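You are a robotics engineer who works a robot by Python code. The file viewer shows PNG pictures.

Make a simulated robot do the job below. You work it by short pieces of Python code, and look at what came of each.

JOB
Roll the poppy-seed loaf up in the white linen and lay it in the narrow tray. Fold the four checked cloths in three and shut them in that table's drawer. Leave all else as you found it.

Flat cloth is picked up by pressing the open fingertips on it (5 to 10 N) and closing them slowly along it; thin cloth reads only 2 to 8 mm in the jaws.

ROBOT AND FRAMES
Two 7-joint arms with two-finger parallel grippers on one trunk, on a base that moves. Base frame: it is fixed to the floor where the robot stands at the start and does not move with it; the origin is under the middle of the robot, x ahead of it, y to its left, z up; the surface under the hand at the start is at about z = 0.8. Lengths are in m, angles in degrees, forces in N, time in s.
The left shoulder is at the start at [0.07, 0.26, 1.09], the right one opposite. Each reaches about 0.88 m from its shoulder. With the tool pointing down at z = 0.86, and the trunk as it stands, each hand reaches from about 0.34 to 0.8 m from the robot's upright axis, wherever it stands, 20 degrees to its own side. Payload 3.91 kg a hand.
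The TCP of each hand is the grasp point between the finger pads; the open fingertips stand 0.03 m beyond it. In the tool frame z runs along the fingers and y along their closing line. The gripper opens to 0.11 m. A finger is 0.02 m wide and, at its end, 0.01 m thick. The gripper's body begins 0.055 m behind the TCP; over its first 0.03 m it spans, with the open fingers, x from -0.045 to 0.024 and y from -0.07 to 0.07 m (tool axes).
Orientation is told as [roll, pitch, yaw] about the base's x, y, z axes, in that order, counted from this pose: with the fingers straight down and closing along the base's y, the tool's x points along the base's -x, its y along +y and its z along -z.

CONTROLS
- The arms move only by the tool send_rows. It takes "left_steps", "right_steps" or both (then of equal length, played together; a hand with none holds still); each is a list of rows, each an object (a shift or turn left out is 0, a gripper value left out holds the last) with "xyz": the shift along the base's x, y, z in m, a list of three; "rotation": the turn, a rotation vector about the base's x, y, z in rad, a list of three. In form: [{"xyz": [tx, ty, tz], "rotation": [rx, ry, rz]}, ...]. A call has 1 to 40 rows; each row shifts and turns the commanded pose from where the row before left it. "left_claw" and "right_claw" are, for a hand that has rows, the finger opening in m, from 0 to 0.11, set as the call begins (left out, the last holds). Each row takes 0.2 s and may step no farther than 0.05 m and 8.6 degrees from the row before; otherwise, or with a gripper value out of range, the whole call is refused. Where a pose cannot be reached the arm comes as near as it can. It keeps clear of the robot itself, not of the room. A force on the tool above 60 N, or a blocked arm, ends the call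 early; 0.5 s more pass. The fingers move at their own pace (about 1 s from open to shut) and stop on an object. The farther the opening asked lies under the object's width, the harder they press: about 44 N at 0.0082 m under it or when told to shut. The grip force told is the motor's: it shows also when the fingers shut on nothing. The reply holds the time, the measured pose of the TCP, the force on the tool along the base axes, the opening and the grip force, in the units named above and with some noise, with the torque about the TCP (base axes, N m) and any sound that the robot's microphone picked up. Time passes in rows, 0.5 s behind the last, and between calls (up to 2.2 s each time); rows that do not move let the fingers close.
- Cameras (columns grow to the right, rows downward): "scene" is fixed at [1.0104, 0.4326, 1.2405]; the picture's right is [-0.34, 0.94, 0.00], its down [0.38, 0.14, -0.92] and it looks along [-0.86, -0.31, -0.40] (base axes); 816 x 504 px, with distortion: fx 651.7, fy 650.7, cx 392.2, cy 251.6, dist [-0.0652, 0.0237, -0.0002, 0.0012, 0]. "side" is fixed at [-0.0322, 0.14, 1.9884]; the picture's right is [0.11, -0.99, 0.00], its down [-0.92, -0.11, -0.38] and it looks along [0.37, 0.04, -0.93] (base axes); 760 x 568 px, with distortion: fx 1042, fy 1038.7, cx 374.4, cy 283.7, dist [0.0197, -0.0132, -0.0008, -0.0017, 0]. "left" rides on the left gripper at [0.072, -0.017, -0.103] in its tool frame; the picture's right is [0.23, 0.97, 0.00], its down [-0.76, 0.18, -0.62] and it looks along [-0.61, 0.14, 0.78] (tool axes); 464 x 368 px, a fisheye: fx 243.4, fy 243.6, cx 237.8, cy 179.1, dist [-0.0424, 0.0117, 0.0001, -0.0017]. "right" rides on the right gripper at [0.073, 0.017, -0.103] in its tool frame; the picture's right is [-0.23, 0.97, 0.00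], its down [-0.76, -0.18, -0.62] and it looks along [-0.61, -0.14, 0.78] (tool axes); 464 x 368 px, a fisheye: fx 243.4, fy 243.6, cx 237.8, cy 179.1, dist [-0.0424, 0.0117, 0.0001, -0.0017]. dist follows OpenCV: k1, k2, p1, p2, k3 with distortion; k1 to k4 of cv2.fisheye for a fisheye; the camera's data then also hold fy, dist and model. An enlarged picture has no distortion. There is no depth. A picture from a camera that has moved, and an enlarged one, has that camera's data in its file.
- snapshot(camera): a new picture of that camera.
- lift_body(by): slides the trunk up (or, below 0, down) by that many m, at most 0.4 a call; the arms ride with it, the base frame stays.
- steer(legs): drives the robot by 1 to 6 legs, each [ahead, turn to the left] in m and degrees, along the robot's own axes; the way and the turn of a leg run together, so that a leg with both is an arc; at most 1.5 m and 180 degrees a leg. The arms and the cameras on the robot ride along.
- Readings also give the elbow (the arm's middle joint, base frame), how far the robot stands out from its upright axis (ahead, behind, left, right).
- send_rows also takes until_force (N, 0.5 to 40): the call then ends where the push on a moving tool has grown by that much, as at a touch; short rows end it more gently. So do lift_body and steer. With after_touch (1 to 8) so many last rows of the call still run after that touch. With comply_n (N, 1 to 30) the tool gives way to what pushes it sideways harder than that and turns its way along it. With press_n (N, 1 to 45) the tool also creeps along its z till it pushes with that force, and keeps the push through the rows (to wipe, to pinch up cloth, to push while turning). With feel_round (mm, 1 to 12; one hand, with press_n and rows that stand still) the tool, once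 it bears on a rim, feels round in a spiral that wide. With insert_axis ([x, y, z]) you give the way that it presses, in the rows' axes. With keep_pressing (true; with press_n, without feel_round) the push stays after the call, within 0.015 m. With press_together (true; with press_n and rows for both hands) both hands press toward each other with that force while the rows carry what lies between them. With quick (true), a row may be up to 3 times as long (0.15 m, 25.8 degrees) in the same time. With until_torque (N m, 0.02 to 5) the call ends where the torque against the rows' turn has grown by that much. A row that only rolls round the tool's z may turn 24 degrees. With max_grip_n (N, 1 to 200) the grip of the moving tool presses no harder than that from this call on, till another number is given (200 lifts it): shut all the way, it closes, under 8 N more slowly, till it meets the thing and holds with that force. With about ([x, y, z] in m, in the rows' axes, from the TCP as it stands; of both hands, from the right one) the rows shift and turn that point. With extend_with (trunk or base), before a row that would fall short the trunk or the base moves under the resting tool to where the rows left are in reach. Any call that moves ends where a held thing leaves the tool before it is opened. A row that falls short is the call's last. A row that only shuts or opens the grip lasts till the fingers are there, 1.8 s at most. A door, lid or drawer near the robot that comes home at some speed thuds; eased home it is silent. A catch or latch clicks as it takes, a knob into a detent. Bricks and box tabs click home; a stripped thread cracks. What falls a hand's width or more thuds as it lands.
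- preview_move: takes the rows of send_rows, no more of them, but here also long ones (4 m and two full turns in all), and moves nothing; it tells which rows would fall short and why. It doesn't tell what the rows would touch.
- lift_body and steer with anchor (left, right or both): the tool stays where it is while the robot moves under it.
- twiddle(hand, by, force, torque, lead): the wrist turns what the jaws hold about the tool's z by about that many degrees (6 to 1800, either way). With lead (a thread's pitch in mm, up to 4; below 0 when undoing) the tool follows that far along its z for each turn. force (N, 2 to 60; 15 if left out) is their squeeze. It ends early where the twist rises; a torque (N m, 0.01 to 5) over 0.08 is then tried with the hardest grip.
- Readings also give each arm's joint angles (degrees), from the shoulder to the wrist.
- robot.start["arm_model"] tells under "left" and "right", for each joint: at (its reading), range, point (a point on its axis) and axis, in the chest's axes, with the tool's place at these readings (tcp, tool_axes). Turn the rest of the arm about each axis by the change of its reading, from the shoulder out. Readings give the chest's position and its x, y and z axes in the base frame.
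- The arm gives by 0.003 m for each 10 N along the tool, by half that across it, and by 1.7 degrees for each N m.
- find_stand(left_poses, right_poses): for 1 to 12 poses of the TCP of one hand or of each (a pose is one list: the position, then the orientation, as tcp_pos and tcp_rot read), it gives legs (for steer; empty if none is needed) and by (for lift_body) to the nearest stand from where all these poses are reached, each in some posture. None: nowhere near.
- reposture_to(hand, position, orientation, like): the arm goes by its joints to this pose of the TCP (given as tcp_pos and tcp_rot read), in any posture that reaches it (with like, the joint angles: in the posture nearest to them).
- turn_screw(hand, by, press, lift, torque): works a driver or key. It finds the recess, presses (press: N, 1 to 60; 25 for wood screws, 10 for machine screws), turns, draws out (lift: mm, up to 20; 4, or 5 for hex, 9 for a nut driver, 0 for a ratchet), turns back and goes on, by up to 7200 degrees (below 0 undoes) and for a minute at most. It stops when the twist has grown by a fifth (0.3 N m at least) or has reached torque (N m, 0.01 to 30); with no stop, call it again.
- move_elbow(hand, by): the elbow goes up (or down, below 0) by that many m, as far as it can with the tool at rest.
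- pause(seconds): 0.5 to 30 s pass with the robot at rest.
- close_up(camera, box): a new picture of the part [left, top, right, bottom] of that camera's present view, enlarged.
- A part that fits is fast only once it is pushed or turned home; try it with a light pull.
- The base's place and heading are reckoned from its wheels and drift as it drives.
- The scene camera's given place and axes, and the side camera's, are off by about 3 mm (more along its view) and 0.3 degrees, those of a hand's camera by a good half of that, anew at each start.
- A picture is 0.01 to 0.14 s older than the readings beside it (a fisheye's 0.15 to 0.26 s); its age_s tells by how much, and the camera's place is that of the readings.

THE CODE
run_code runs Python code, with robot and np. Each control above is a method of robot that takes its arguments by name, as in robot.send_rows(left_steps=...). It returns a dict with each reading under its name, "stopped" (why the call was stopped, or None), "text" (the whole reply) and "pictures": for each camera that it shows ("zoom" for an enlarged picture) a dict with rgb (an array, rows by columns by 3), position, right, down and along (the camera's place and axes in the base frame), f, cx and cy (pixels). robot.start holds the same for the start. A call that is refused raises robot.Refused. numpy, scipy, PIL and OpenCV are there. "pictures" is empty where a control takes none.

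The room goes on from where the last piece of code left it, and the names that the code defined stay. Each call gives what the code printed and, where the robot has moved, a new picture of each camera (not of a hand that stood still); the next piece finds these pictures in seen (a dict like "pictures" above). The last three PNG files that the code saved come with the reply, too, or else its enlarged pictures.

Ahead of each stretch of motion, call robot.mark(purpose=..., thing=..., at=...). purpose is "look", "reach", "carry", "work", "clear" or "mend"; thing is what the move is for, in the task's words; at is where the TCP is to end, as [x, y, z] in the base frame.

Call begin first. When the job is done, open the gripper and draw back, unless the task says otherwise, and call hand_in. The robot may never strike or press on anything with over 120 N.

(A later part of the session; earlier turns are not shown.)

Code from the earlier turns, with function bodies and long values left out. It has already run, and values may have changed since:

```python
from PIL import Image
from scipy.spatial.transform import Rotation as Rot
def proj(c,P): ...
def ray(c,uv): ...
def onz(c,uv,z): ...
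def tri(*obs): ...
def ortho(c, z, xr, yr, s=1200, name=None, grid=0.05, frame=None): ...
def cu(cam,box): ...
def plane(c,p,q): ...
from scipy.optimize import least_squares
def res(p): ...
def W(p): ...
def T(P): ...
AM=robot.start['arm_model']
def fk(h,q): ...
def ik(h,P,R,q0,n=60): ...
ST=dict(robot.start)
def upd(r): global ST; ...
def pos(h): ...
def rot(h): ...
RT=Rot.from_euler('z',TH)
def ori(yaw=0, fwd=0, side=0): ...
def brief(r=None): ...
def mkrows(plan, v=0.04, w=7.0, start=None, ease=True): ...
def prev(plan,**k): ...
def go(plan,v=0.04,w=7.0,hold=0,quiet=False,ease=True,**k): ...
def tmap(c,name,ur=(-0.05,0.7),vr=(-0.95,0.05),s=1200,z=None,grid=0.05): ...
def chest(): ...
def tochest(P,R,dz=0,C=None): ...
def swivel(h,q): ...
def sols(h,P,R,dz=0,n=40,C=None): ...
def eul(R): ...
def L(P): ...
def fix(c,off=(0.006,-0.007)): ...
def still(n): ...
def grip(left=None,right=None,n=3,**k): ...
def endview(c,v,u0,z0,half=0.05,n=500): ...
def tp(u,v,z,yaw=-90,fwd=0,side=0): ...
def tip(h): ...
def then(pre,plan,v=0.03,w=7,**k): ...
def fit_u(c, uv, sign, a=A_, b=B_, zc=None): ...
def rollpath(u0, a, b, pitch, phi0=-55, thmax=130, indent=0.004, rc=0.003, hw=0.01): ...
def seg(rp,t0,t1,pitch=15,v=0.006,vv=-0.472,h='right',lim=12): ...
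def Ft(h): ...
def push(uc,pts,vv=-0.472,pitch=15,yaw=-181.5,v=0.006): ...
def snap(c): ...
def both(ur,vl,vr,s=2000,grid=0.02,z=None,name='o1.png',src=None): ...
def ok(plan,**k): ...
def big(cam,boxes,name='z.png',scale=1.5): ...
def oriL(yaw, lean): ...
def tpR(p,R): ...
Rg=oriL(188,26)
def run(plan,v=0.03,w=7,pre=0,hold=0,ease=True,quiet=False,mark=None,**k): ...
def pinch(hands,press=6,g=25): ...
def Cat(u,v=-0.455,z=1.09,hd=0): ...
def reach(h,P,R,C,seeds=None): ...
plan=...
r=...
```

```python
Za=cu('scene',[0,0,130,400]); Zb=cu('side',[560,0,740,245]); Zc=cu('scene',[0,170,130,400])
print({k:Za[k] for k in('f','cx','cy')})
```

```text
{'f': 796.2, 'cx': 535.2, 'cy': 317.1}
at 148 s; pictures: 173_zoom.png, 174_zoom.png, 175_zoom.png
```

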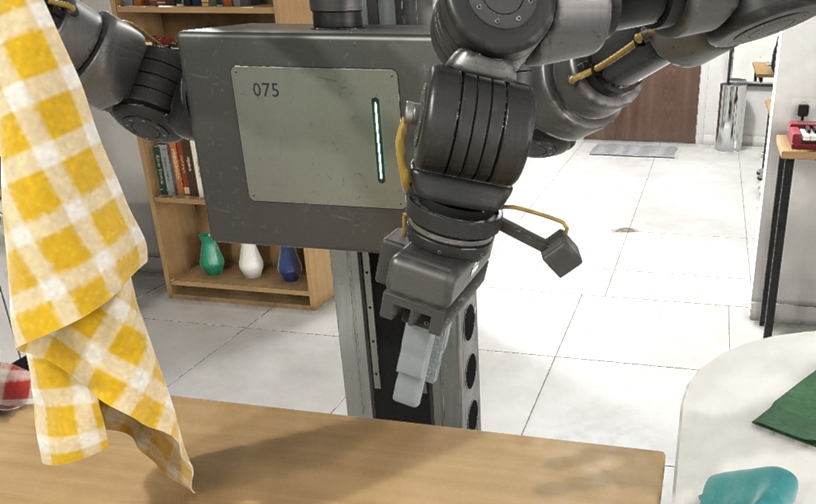

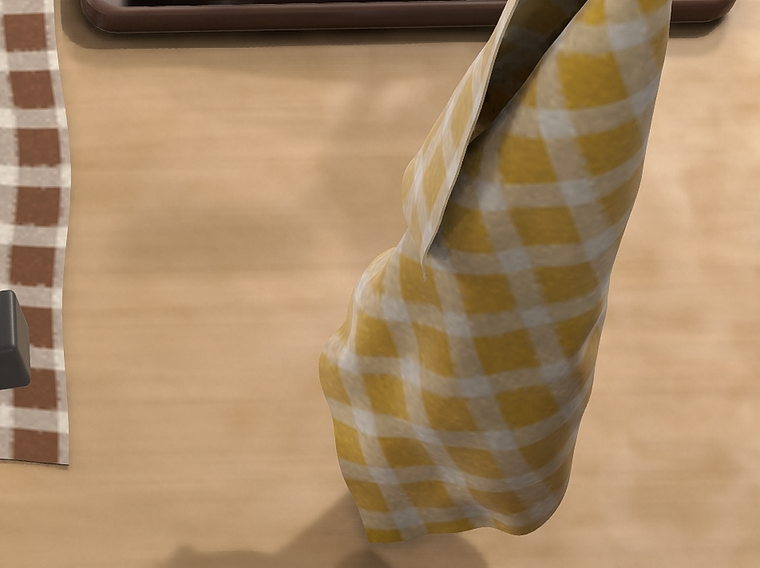

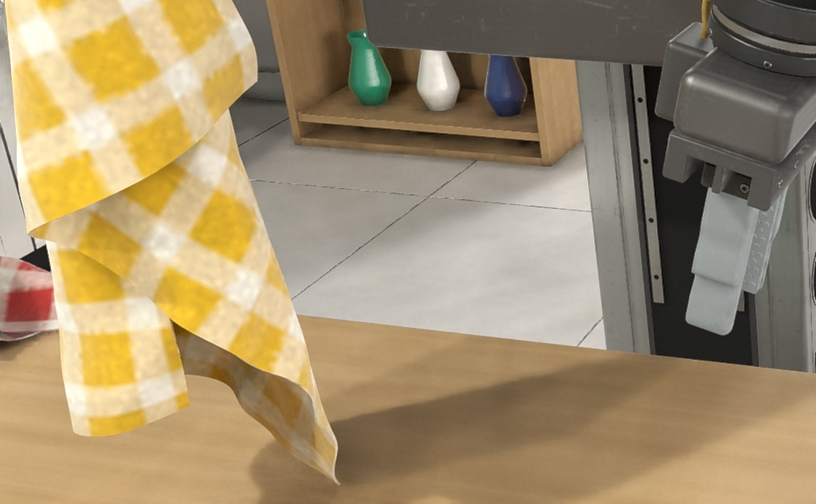

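```python
Zd=cu('scene',[0,140,140,260]); Ze=cu('side',[575,10,700,140])
SIDE=(0.006,-0.007); SCENE=(0.0,0.0)
print(T(tri((fix(Zb),(423,268)),(fix(Zc),(257,78)))[0]),tri((fix(Zb),(423,268)),(fix(Zc),(257,78)))[1])
print('low',T(tri((fix(Zb),(372,543)),(fix(Zc),(339,485)))[0]),tri((fix(Zb),(372,543)),(fix(Zc),(339,485)))[1])
# drift check with the left camera
print('brown corner, left cam',T(onz(seen['left'],(284,107),0.802)),'side',T(onz(fix(Zb),(69,465),0.802)),'scene',T(onz(fix(seen['scene']),(228,443),0.802)))
print(tip('right'))
```

```text
[ 0.1919 -0.4061  1.0365] [0.0016, 0.0016]
low [ 0.165  -0.428   0.7972] [0.0004, 0.0004]
brown corner, left cam [ 0.216  -0.2586  0.802 ] side [ 0.2144 -0.2661  0.802 ] scene [ 0.2215 -0.2634  0.802 ]
[ 0.2202 -0.4398  1.2697]
at 148 s; pictures: 176_zoom.png, 177_zoom.png
```

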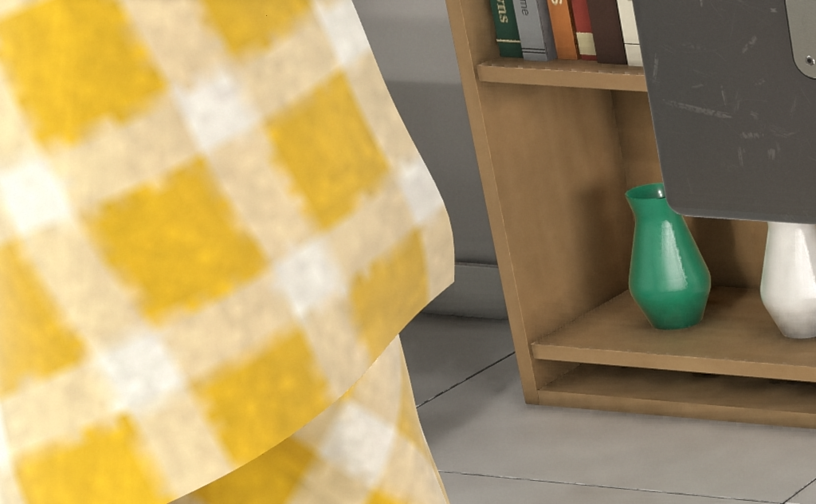

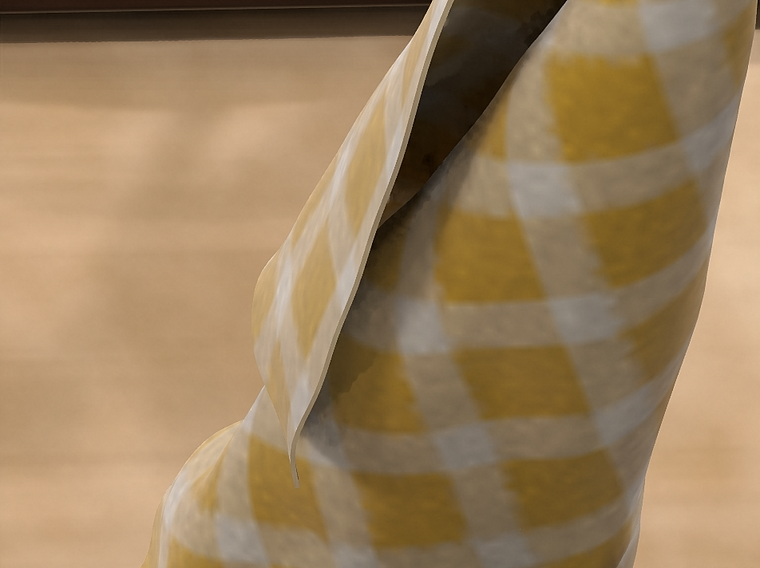

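```python
def curve3(c1,pts,c2,poly):
    poly=np.array(poly,float); dens=np.vstack([np.linspace(poly[i],poly[i+1],30) for i in range(len(poly)-1)]); rays=[ray(c2,p) for p in dens]; out=[]
    for p in pts:
        o,d=ray(c1,p); es=[abs((o2-o)@np.cross(d,d2))/np.linalg.norm(np.cross(d,d2)) for o2,d2 in rays]; k=int(np.argmin(es))
        P,e=tri((c1,p),(c2,dens[k])); out.append(T(P)); print(p,T(P),e)
    return np.array(out)
E1=curve3(fix(Zd),[(454,282),(450,225),(405,125),(352,0)],fix(Ze),[(298,487),(292,450),(320,390),(378,230),(415,120),(450,0)])
E2=curve3(fix(Zd),[(400,335),(340,400),(260,460),(170,503)],fix(Ze),[(298,487),(275,420),(255,350),(252,300),(262,265)])
# checks on the body behind: white crossings seen by the side camera only give rays; show where they cut z=1.03
for uv in[(425,322),(470,450),(540,190),(590,315),(340,450)]: print(uv,T(onz(fix(Ze),uv,1.03)),T(onz(fix(Ze),uv,0.99)))
```

```text
(454, 282) [ 0.1876 -0.4086  1.0329] [0.0005, 0.0005]
(450, 225) [ 0.1893 -0.4046  1.0474] [0.0, 0.0]
(405, 125) [ 0.1937 -0.4073  1.0721] [0.0, 0.0]
(352, 0) [ 0.1997 -0.4091  1.1018] [0.0001, 0.0001]
(400, 335) [ 0.2089 -0.4074  1.0276] [0.0, 0.0]
(340, 400) [ 0.2317 -0.4067  1.0209] [0.0, 0.0]
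(260, 460) [ 0.2546 -0.4094  1.0161] [0.0, 0.0]
(170, 503) [ 0.2687 -0.4166  1.0105] [0.0033, 0.0033]
(425, 322) [ 0.2357 -0.4466  1.03  ] [ 0.2613 -0.4595  0.99  ]
(470, 450) [ 0.199  -0.4529  1.03  ] [ 0.2231 -0.4662  0.99  ]
(540, 190) [ 0.2734 -0.4801  1.03  ] [ 0.3006 -0.4944  0.99  ]
(590, 315) [ 0.2366 -0.4875  1.03  ] [ 0.2623 -0.5021  0.99  ]
(340, 450) [ 0.1998 -0.4213  1.03  ] [ 0.224  -0.4332  0.99  ]
at 148 s; pictures: none, as the robot has not moved
```

```python
Rl=oriL(-180,55)
plan={'left':[tpR([0.14,-0.30,1.0],ori(-135,28,-8)),tpR([0.135,-0.385,1.07],oriL(-175,52)),tpR([0.16,-0.405,1.07],Rl)]}
r=run(plan,v=0.035,mark=('reach','yellow checked cloth'),left_claw=0.03)
if r: Zl=big('left',[[160,40,330,210]],'z1.png',1.6)[0]; Ze2=cu('side',[560,10,740,200]); Zd2=cu('scene',[0,100,200,280])
```

```text
t=152.5 left: tip[ 0.1593 -0.4046  1.0703] F[-1.4 -1.6 -0.3] open 0.0301 grip 0.0 q[ 150   -3 -114  130  -68  -12   40]
at 153 s; pictures: scene, left, side, z1.png
```

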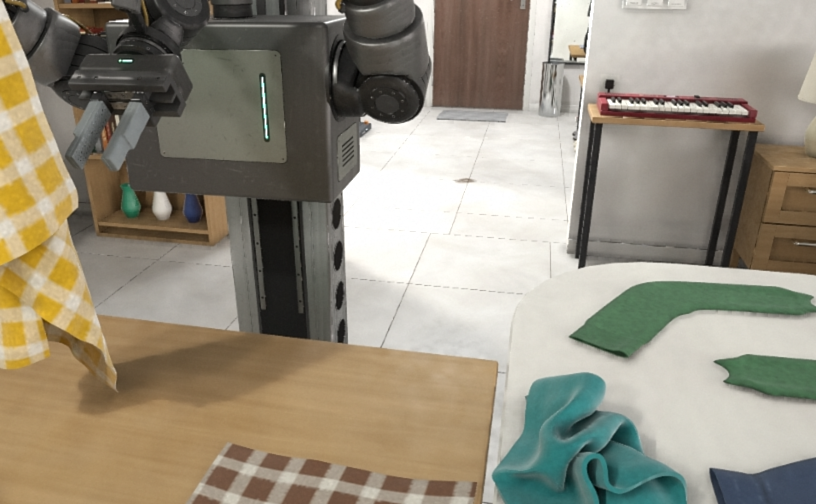

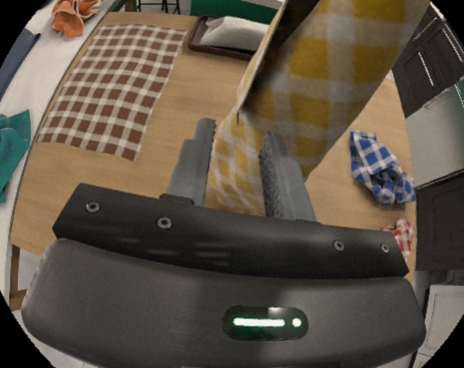

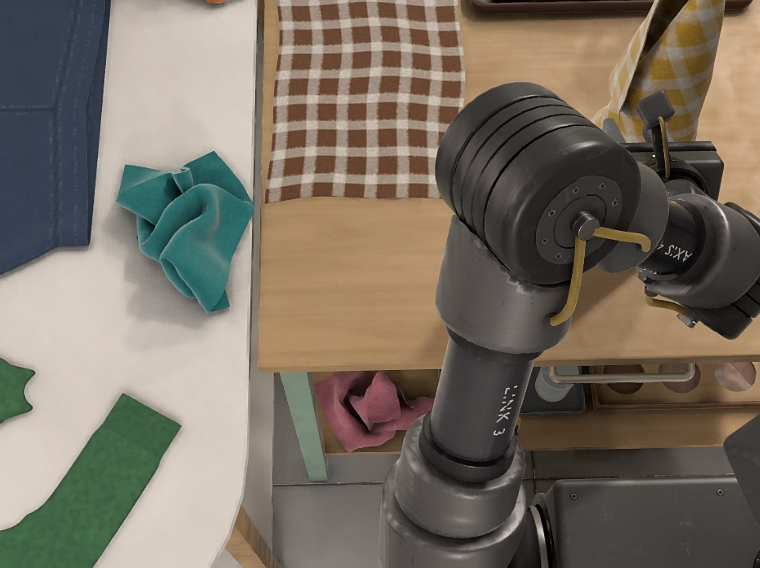

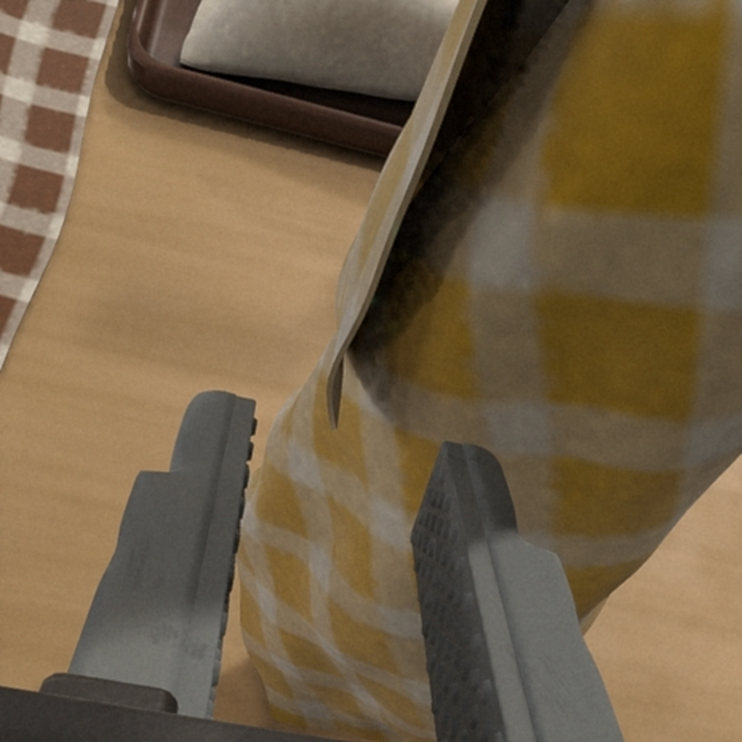

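```python
P,e=tri((Zl,(336/1.6,428/1.6)),(fix(Zd),(454,282))); print(T(P),e)
o,d=ray(Zl,(336/1.6,428/1.6)); c=T(o+d*((P-o)@d)); print('on the hand ray',c)
for a,b in[((505,240),(425,322)),((520,440),(470,450))]:
    P,e=tri((Zl,(a[0]/1.6,a[1]/1.6)),(fix(Ze),b)); print('body',T(P),e)
```

```text
[ 0.1887 -0.4078  1.0333] [0.0006, 0.0006]
on the hand ray [ 0.189  -0.4082  1.0335]
body [ 0.1936 -0.4245  1.0954] [0.0008, 0.0008]
body [ 0.2066 -0.4574  1.0164] [0.0005, 0.0005]
at 153 s; pictures: none, as the robot has not moved
```

```python
r=run({'left':[tpR([0.212,-0.406,1.033],Rl)]},v=0.012,mark=('reach','yellow checked cloth'),left_claw=0.022)
Zl=cu('left',[160,40,330,210])
grip(left=0.0,n=3,max_grip_n=25)
Zl2=cu('left',[160,40,330,210]); Zd2=cu('scene',[0,100,200,280])
```

```text
t=154.6 left: tip[ 0.2124 -0.4061  1.0331] F[-1.4 -1.1 -0.7] open 0.0221 grip 0.1 q[ 140   -3 -120  122  -67  -19   33]
t=156.3 stopped=None
 left: T[ 0.1875 -0.4064  1.0499] rot[-0.1, 55.0, -171.6] F[-1.0, -1.2, -0.7] open 0.002 grip 25.2 q[140.5, -3.5, -119.9, 122.5, -67.0, -19.2, 33.4] elb[-0.029 -0.244  1.37 ]
 right: T[ 0.2067 -0.4618  1.2862] rot[-0.1, 57.6, -112.2] F[0.1, 0.9, 0.1] open 0.0022 grip 26.3 q[133.4, 25.3, -91.2, 91.4, -45.5, 20.5, -56.2] elb[-0.021 -0.849  1.334]
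 base T[-0.3478 -0.4526] hd -0.1 chest z 1.0899
at 157 s; pictures: scene, left, side, 186_zoom.png, 188_zoom.png, 189_zoom.png
```

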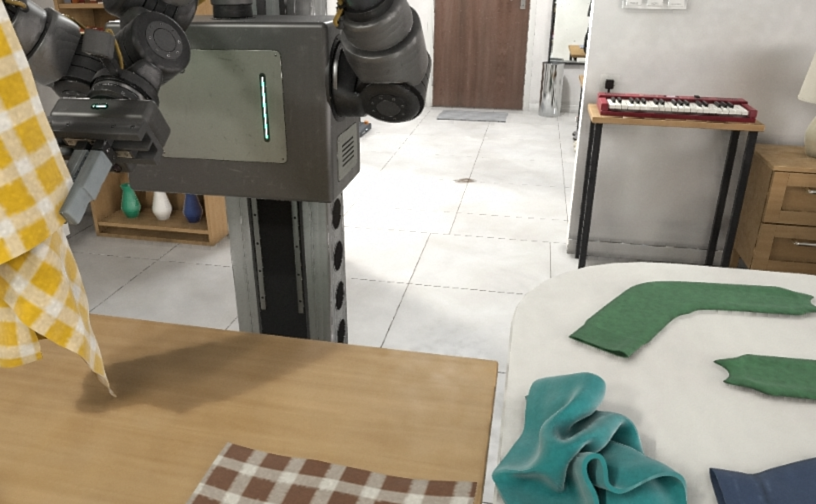

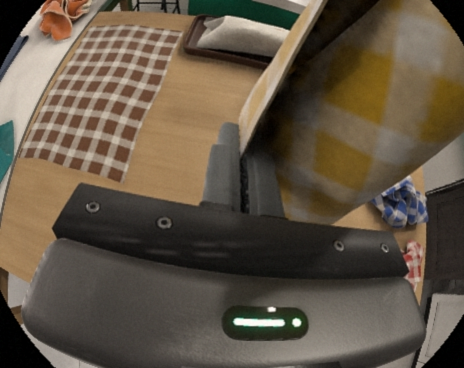

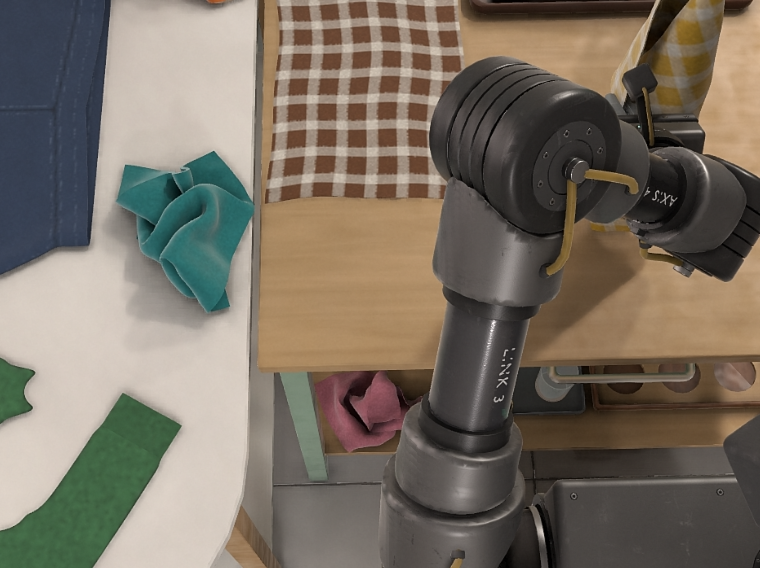

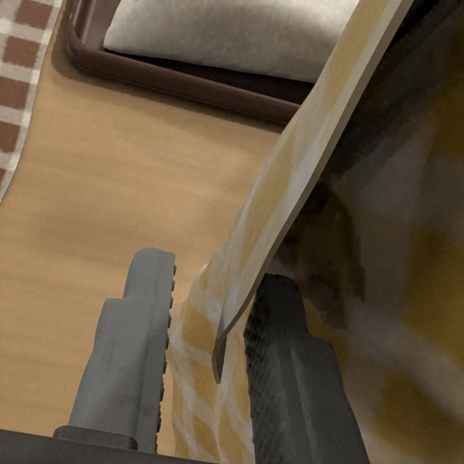

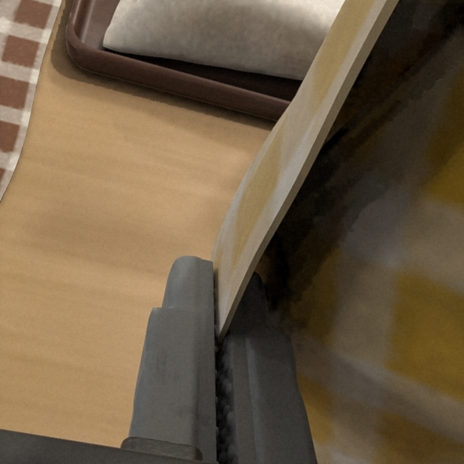

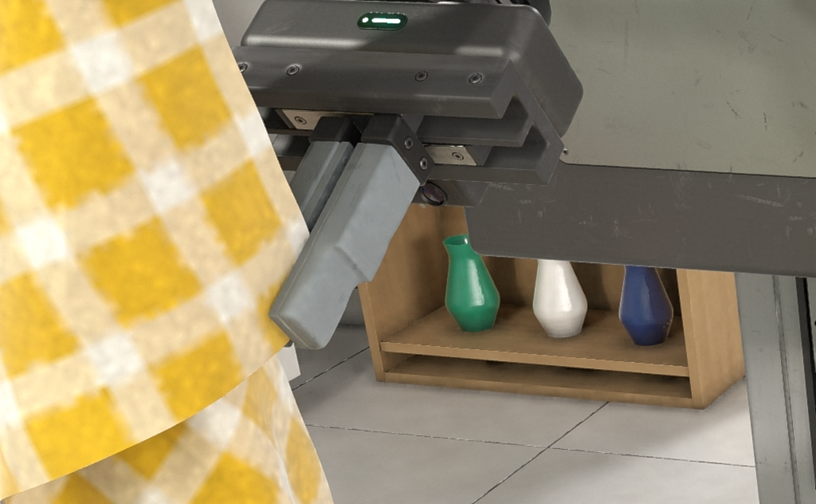

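```python
def pair(mid,ang,d):
    e=np.array([0,np.sin(np.radians(ang)),-np.cos(np.radians(ang))])*d/2
    return np.array(mid)+e,np.array(mid)-e
Ls=[];Rs=[]
for mid,ang,d,ol,orr in [([0.235,-0.435,1.18],32,0.228,ori(-205,52),oriL(215,55)),([0.265,-0.447,1.215],60,0.226,ori(-238,48),ori(170,50,8)),([0.30,-0.455,1.235],90,0.228,ori(-270,45),ori(135,45))]:
    a,b=pair(mid,ang,d); Ls.append(tpR(a,ol)); Rs.append(tpR(b,orr))
r=run({'left':Ls,'right':Rs},v=0.03,mark=('work','yellow checked cloth'))
if r: Za=cu('scene',[0,0,130,440]); Zb=cu('side',[460,0,760,245])
```

```text
t=160.2 left: tip[ 0.3001 -0.3418  1.2354] F[-0.6 -5.1 -0.5] open 0.002 grip 24.5 q[ 150    8 -122   81  -62   19 -106]
 t=160.2 right: tip[ 0.3004 -0.5666  1.2353] F[-0.2  3.8  0.3] open 0.0022 grip 26.5 q[ 146   10 -114   80  -70   14   25]
at 160 s; pictures: scene, right, left, side, 193_zoom.png, 194_zoom.png
```

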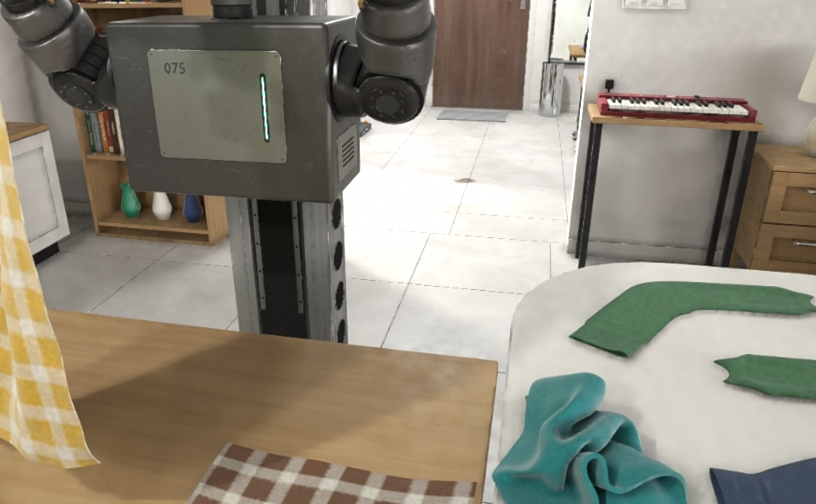

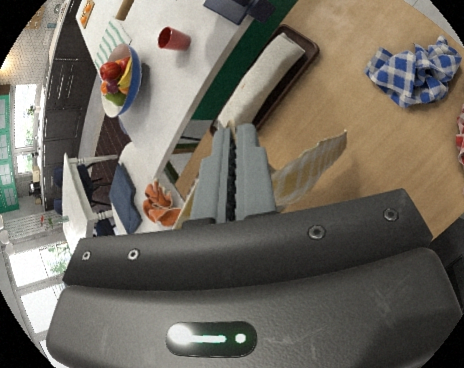

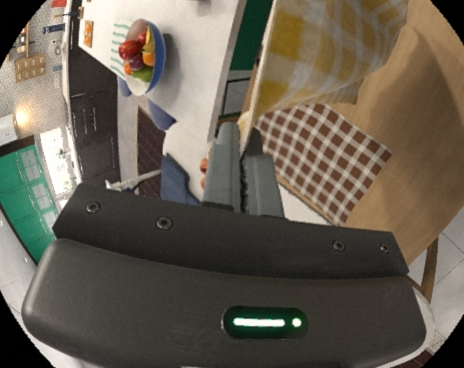

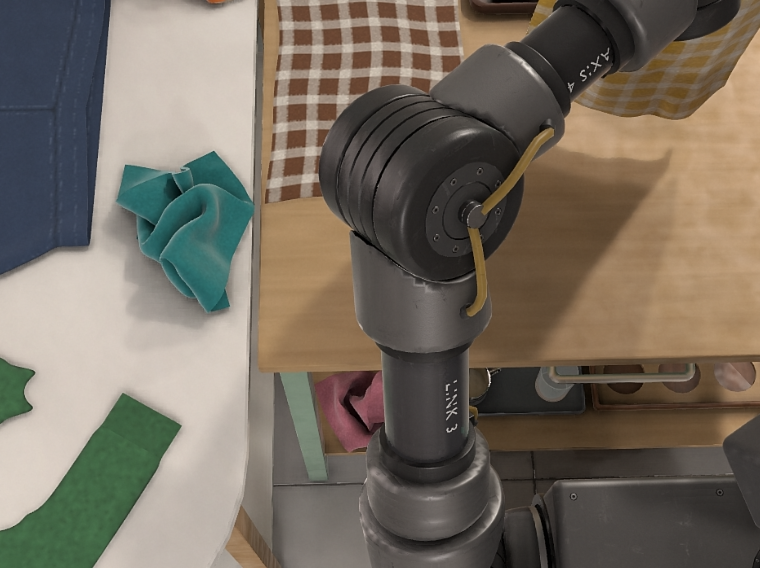

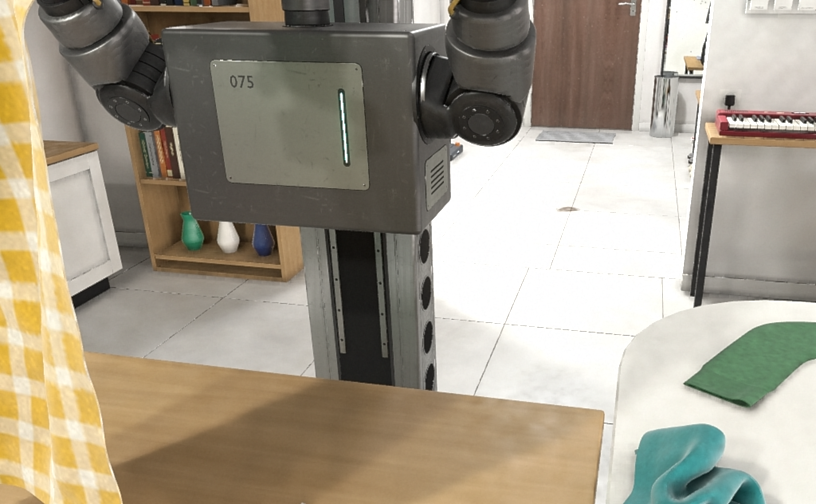

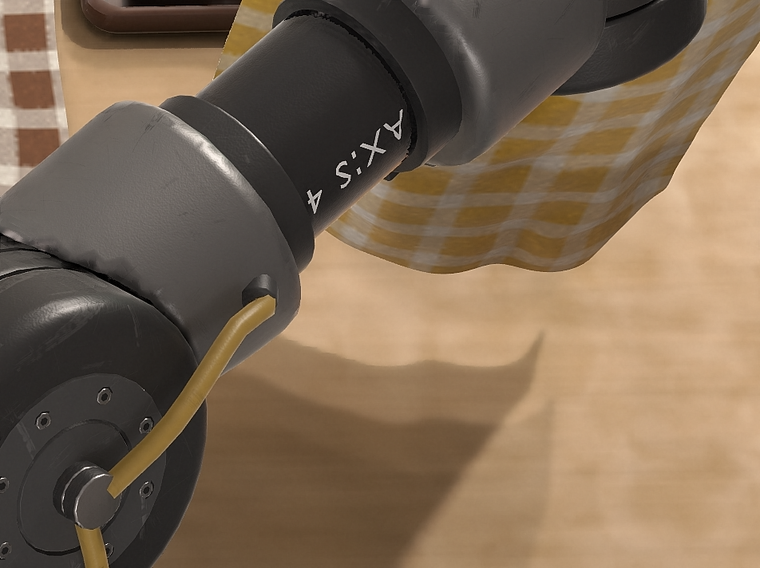

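```python
P,e=tri((fix(Zb),(667,188)),(seen['right'],(346,130))); print('right low',T(P),e)
P,e=tri((fix(seen['scene']),(100,463)),(seen['left'],(356,103))); print('left low',T(P),e)
print(T(onz(fix(seen['scene']),(100,463),0.83)),T(onz(fix(Zb),(450,273),0.83)))
```

```text
right low [ 0.3113 -0.5772  0.9114] [0.0019, 0.0019]
left low [ 0.331  -0.3263  0.8575] [0.0015, 0.0015]
[ 0.3039 -0.349   0.83  ] [ 0.3134 -0.4809  0.83  ]
at 160 s; pictures: none, as the robot has not moved
```

```python
Zr=cu('right',[250,100,370,220]); Zl=cu('left',[260,0,440,140]); Zs=cu('side',[600,0,760,130])
```

```text
at 163 s; pictures: 196_zoom.png, 197_zoom.png, 198_zoom.png
```

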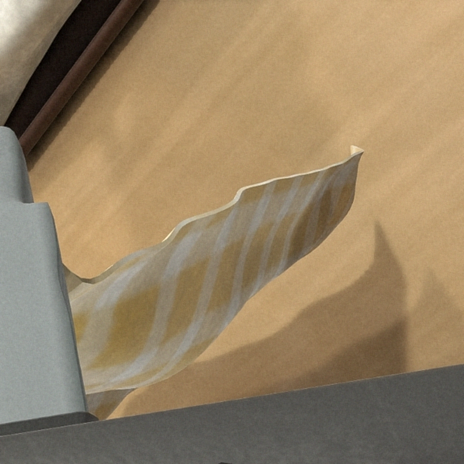

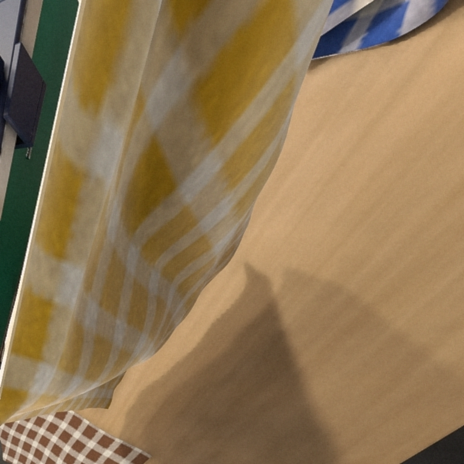

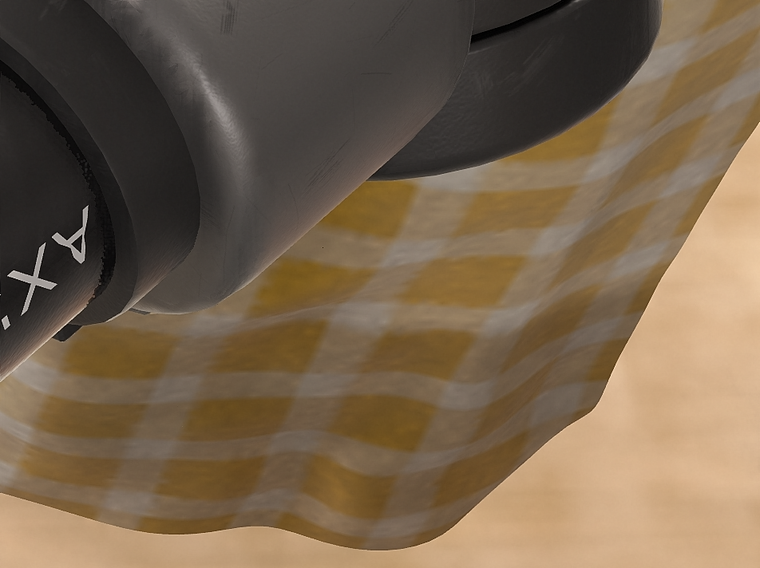

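```python
def two(pts,vl,vr,yl,yr):
    return {'left':[tp(u,vl,z,yl,f) for u,z,f in pts],'right':[tp(u,vr,z,yr,f) for u,z,f in pts]}
plan=two([(0.31,1.185,42),(0.255,1.14,35),(0.155,1.05,20),(0.058,0.95,0)],-0.344,-0.566,-270,135)
r=run(plan,v=0.02,mark=('work','yellow checked cloth'))
if r:
    Zs=cu('side',[480,60,760,360]); Za=cu('scene',[0,200,280,500])
```

```text
t=167.2 left: tip[ 0.0578 -0.3435  0.9503] F[-0.2 -2.7 -0.6] open 0.002 grip 25.2 q[ 132   16 -112  124  -59   28  -72]
 t=167.2 right: tip[ 0.0577 -0.5674  0.9505] F[0.1 2.6 0.6] open 0.0023 grip 26.8 q[ 129   17 -108  124  -64   28   63]
at 167 s; pictures: scene, right, left, side, 201_zoom.png, 202_zoom.png
```

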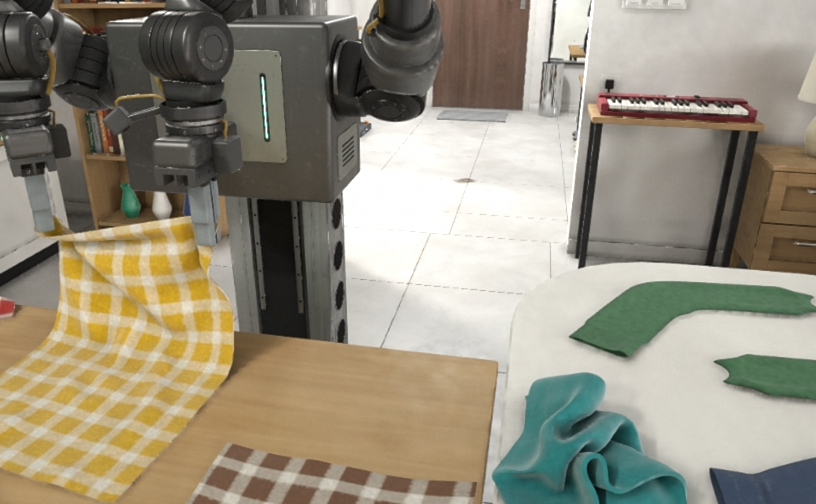

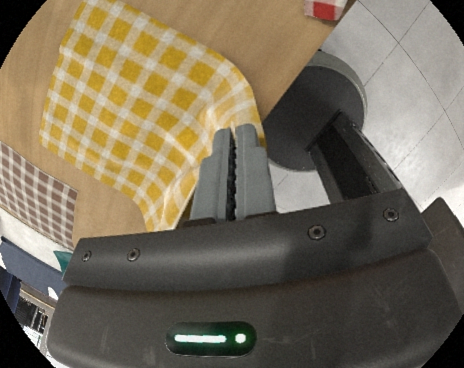

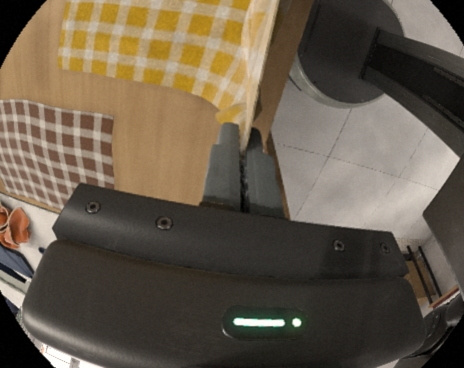

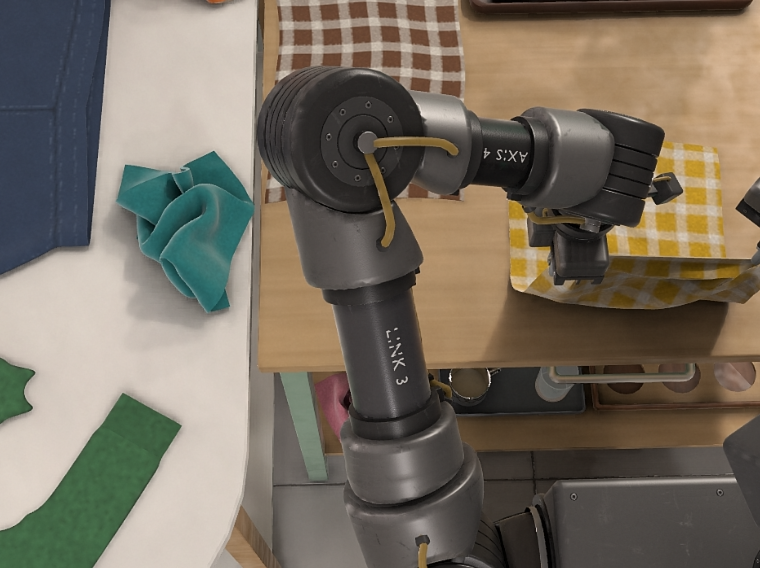

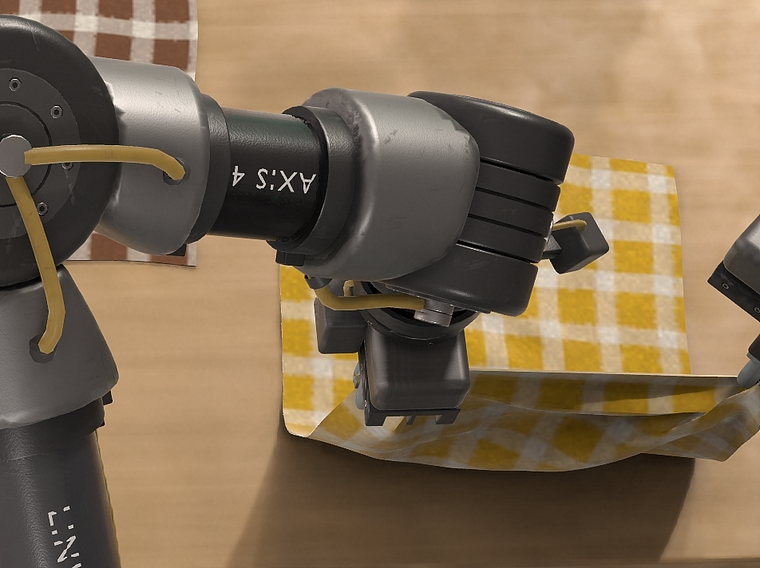

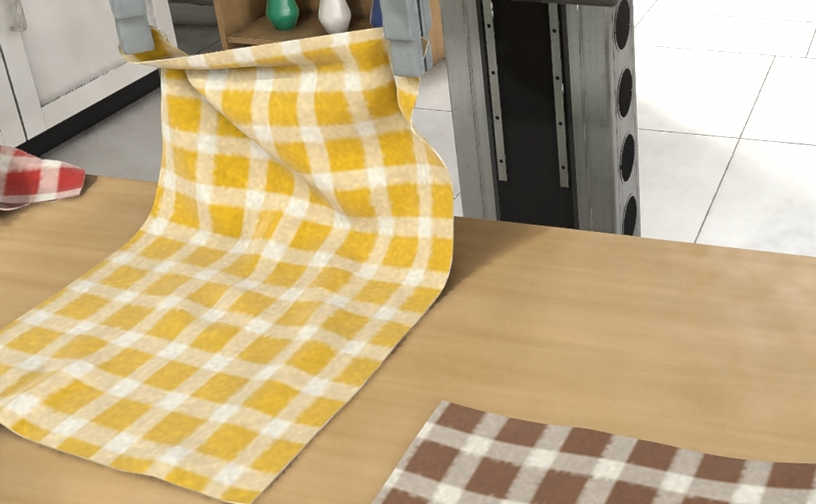

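```python
both((0.0,0.36),(-0.62,-0.28),(-0.62,-0.28),s=2000)
Zt=cu('scene',[0,180,260,500]); tmap(fix(Zt),'o2.png',(0.0,0.36),(-0.62,-0.28),2000,grid=0.02)
Zu=cu('scene',[20,190,250,390])
```

```text
at 167 s; pictures: o1.png, o2.png
```

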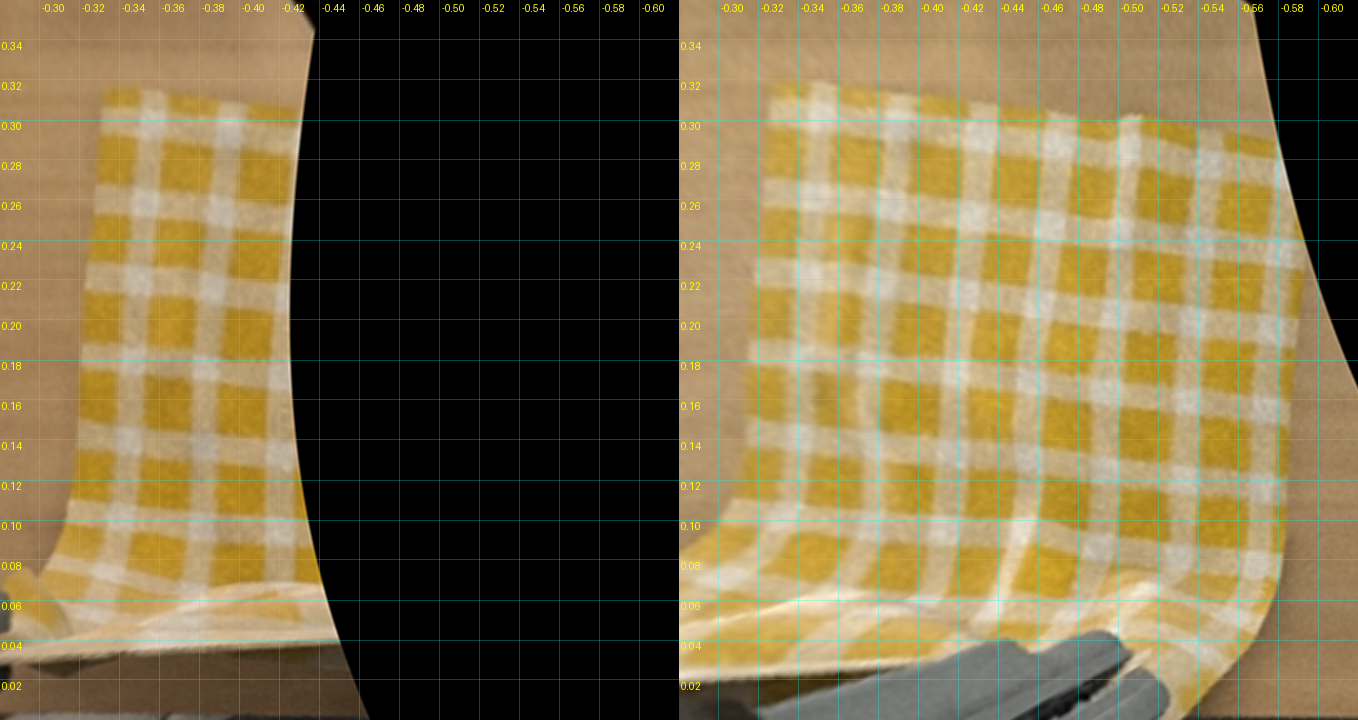

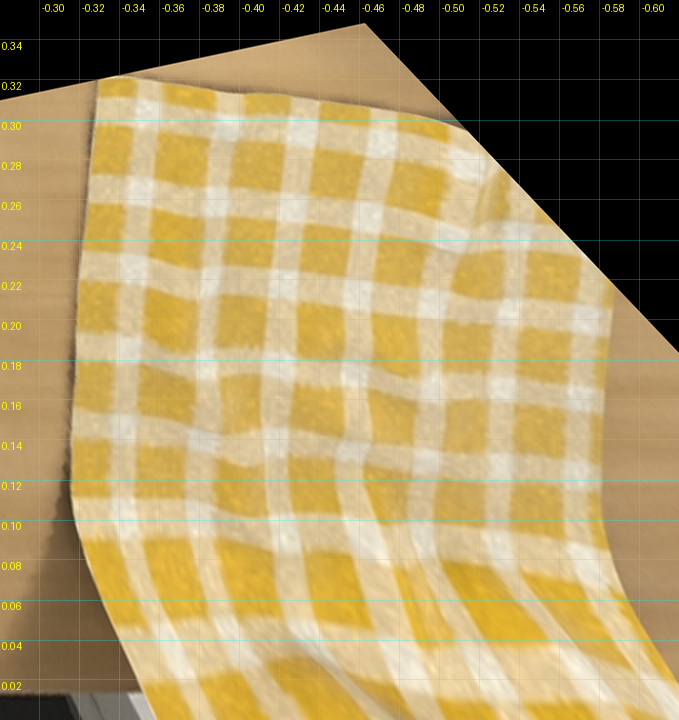

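```python
Image.fromarray(Zu['rgb']).resize((1632,1008),Image.LANCZOS).save('z1.png')
```

```text
at 167 s; pictures: z1.png
```

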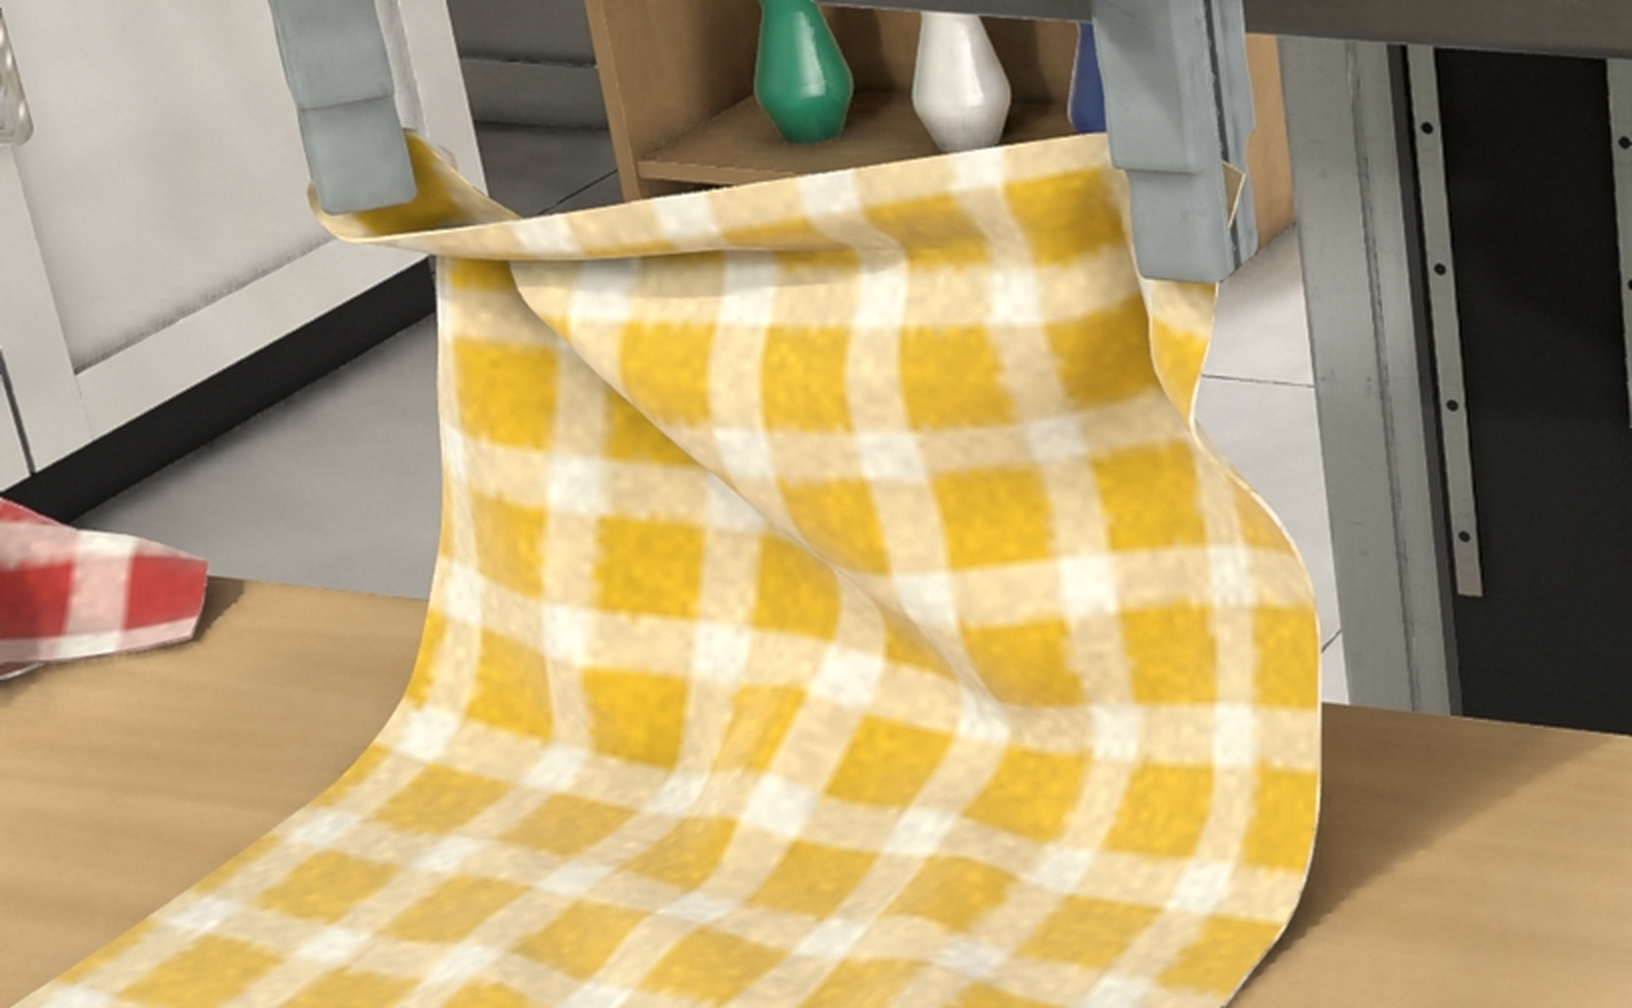

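```python
print(T(onz(fix(Zu),(600,440),0.806)))
pts=[(0.052,0.92,0,0.3),(0.075,0.875,-8,0.7),(0.108,0.838,-18,1),(0.128,0.816,-25,1)]
plan={'left':[tp(u+0.011*k,-0.344+0.015*k,z,-270-5.7*k,f) for u,z,f,k in pts],'right':[tp(u-0.011*k,-0.566+0.016*k,z,135-5.7*k,f) for u,z,f,k in pts]}
r=run(plan,v=0.013,w=4,mark=('work','yellow checked cloth'))
if r: Za=cu('scene',[0,300,280,500]); Zs=cu('side',[480,100,760,360])
```

```text
[ 0.1035 -0.341   0.806 ]
 t=170.8 left: tip[ 0.1392 -0.3291  0.8151] F[-0.  -2.4  0. ] open 0.002 grip 24.8 q[ 109    6 -130   83  -62   48 -112]
 t=170.8 right: tip[ 0.1182 -0.5506  0.8156] F[-0.   2.8  0.7] open 0.0023 grip 27.1 q[ 108    5 -124   87  -64   44   39]
at 171 s; pictures: scene, right, left, side, 208_zoom.png, 209_zoom.png
```

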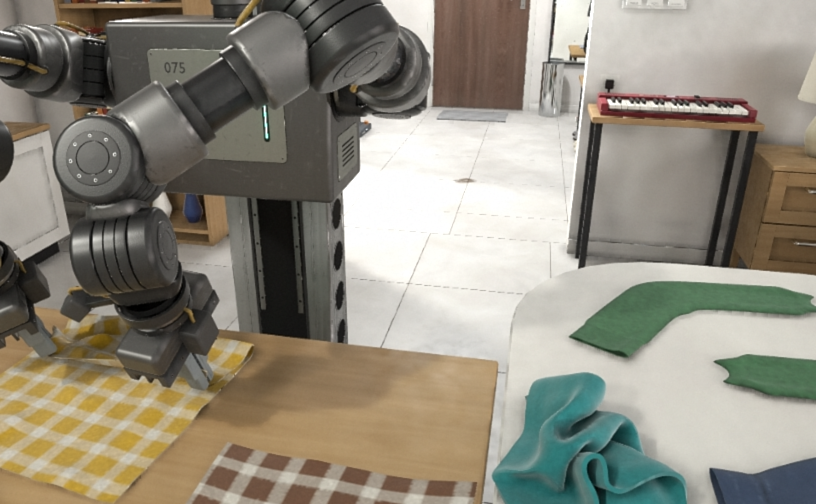

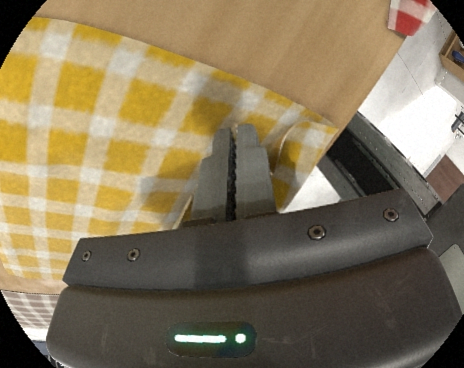

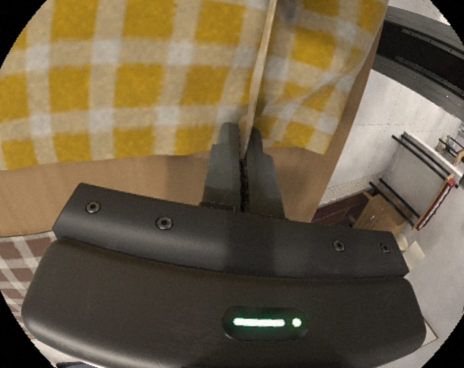

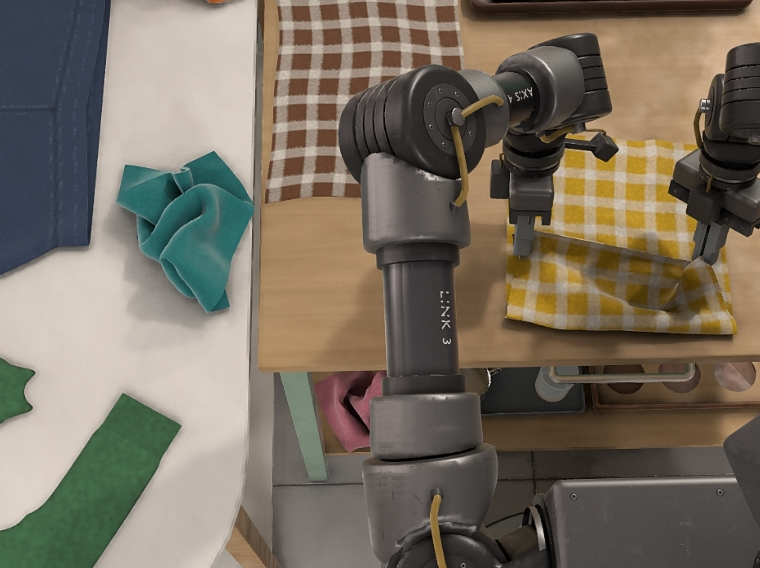

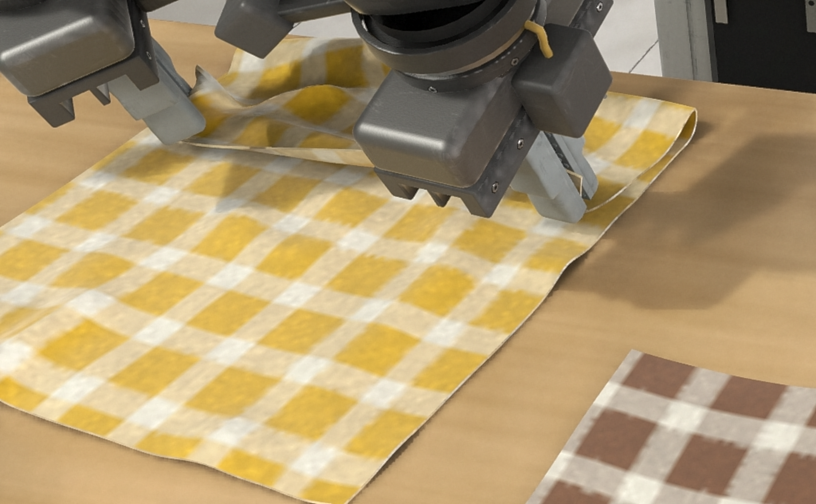

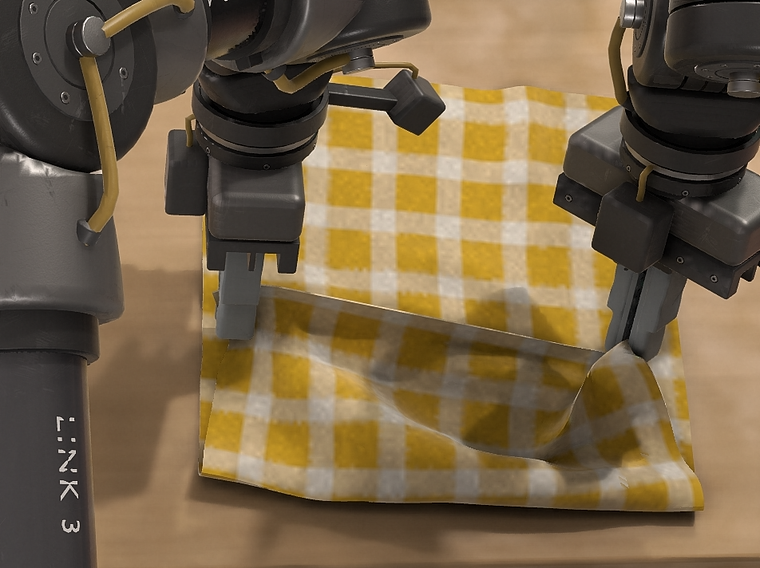

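```python
r=run({'right':[tp(0.119,-0.553,0.818,210,-15)]},v=0.013,w=8,mark=('work','yellow checked cloth'))
if r: Za=cu('scene',[0,300,280,500]); Zs=cu('side',[480,100,760,360])
```

```text
t=174.2 right: tip[ 0.1183 -0.5537  0.8177] F[0.2 1.9 0.3] open 0.0022 grip 26.4 q[ 114    7 -128   99  -52   33  -30]
at 174 s; pictures: scene, right, side, 213_zoom.png, 214_zoom.png
```

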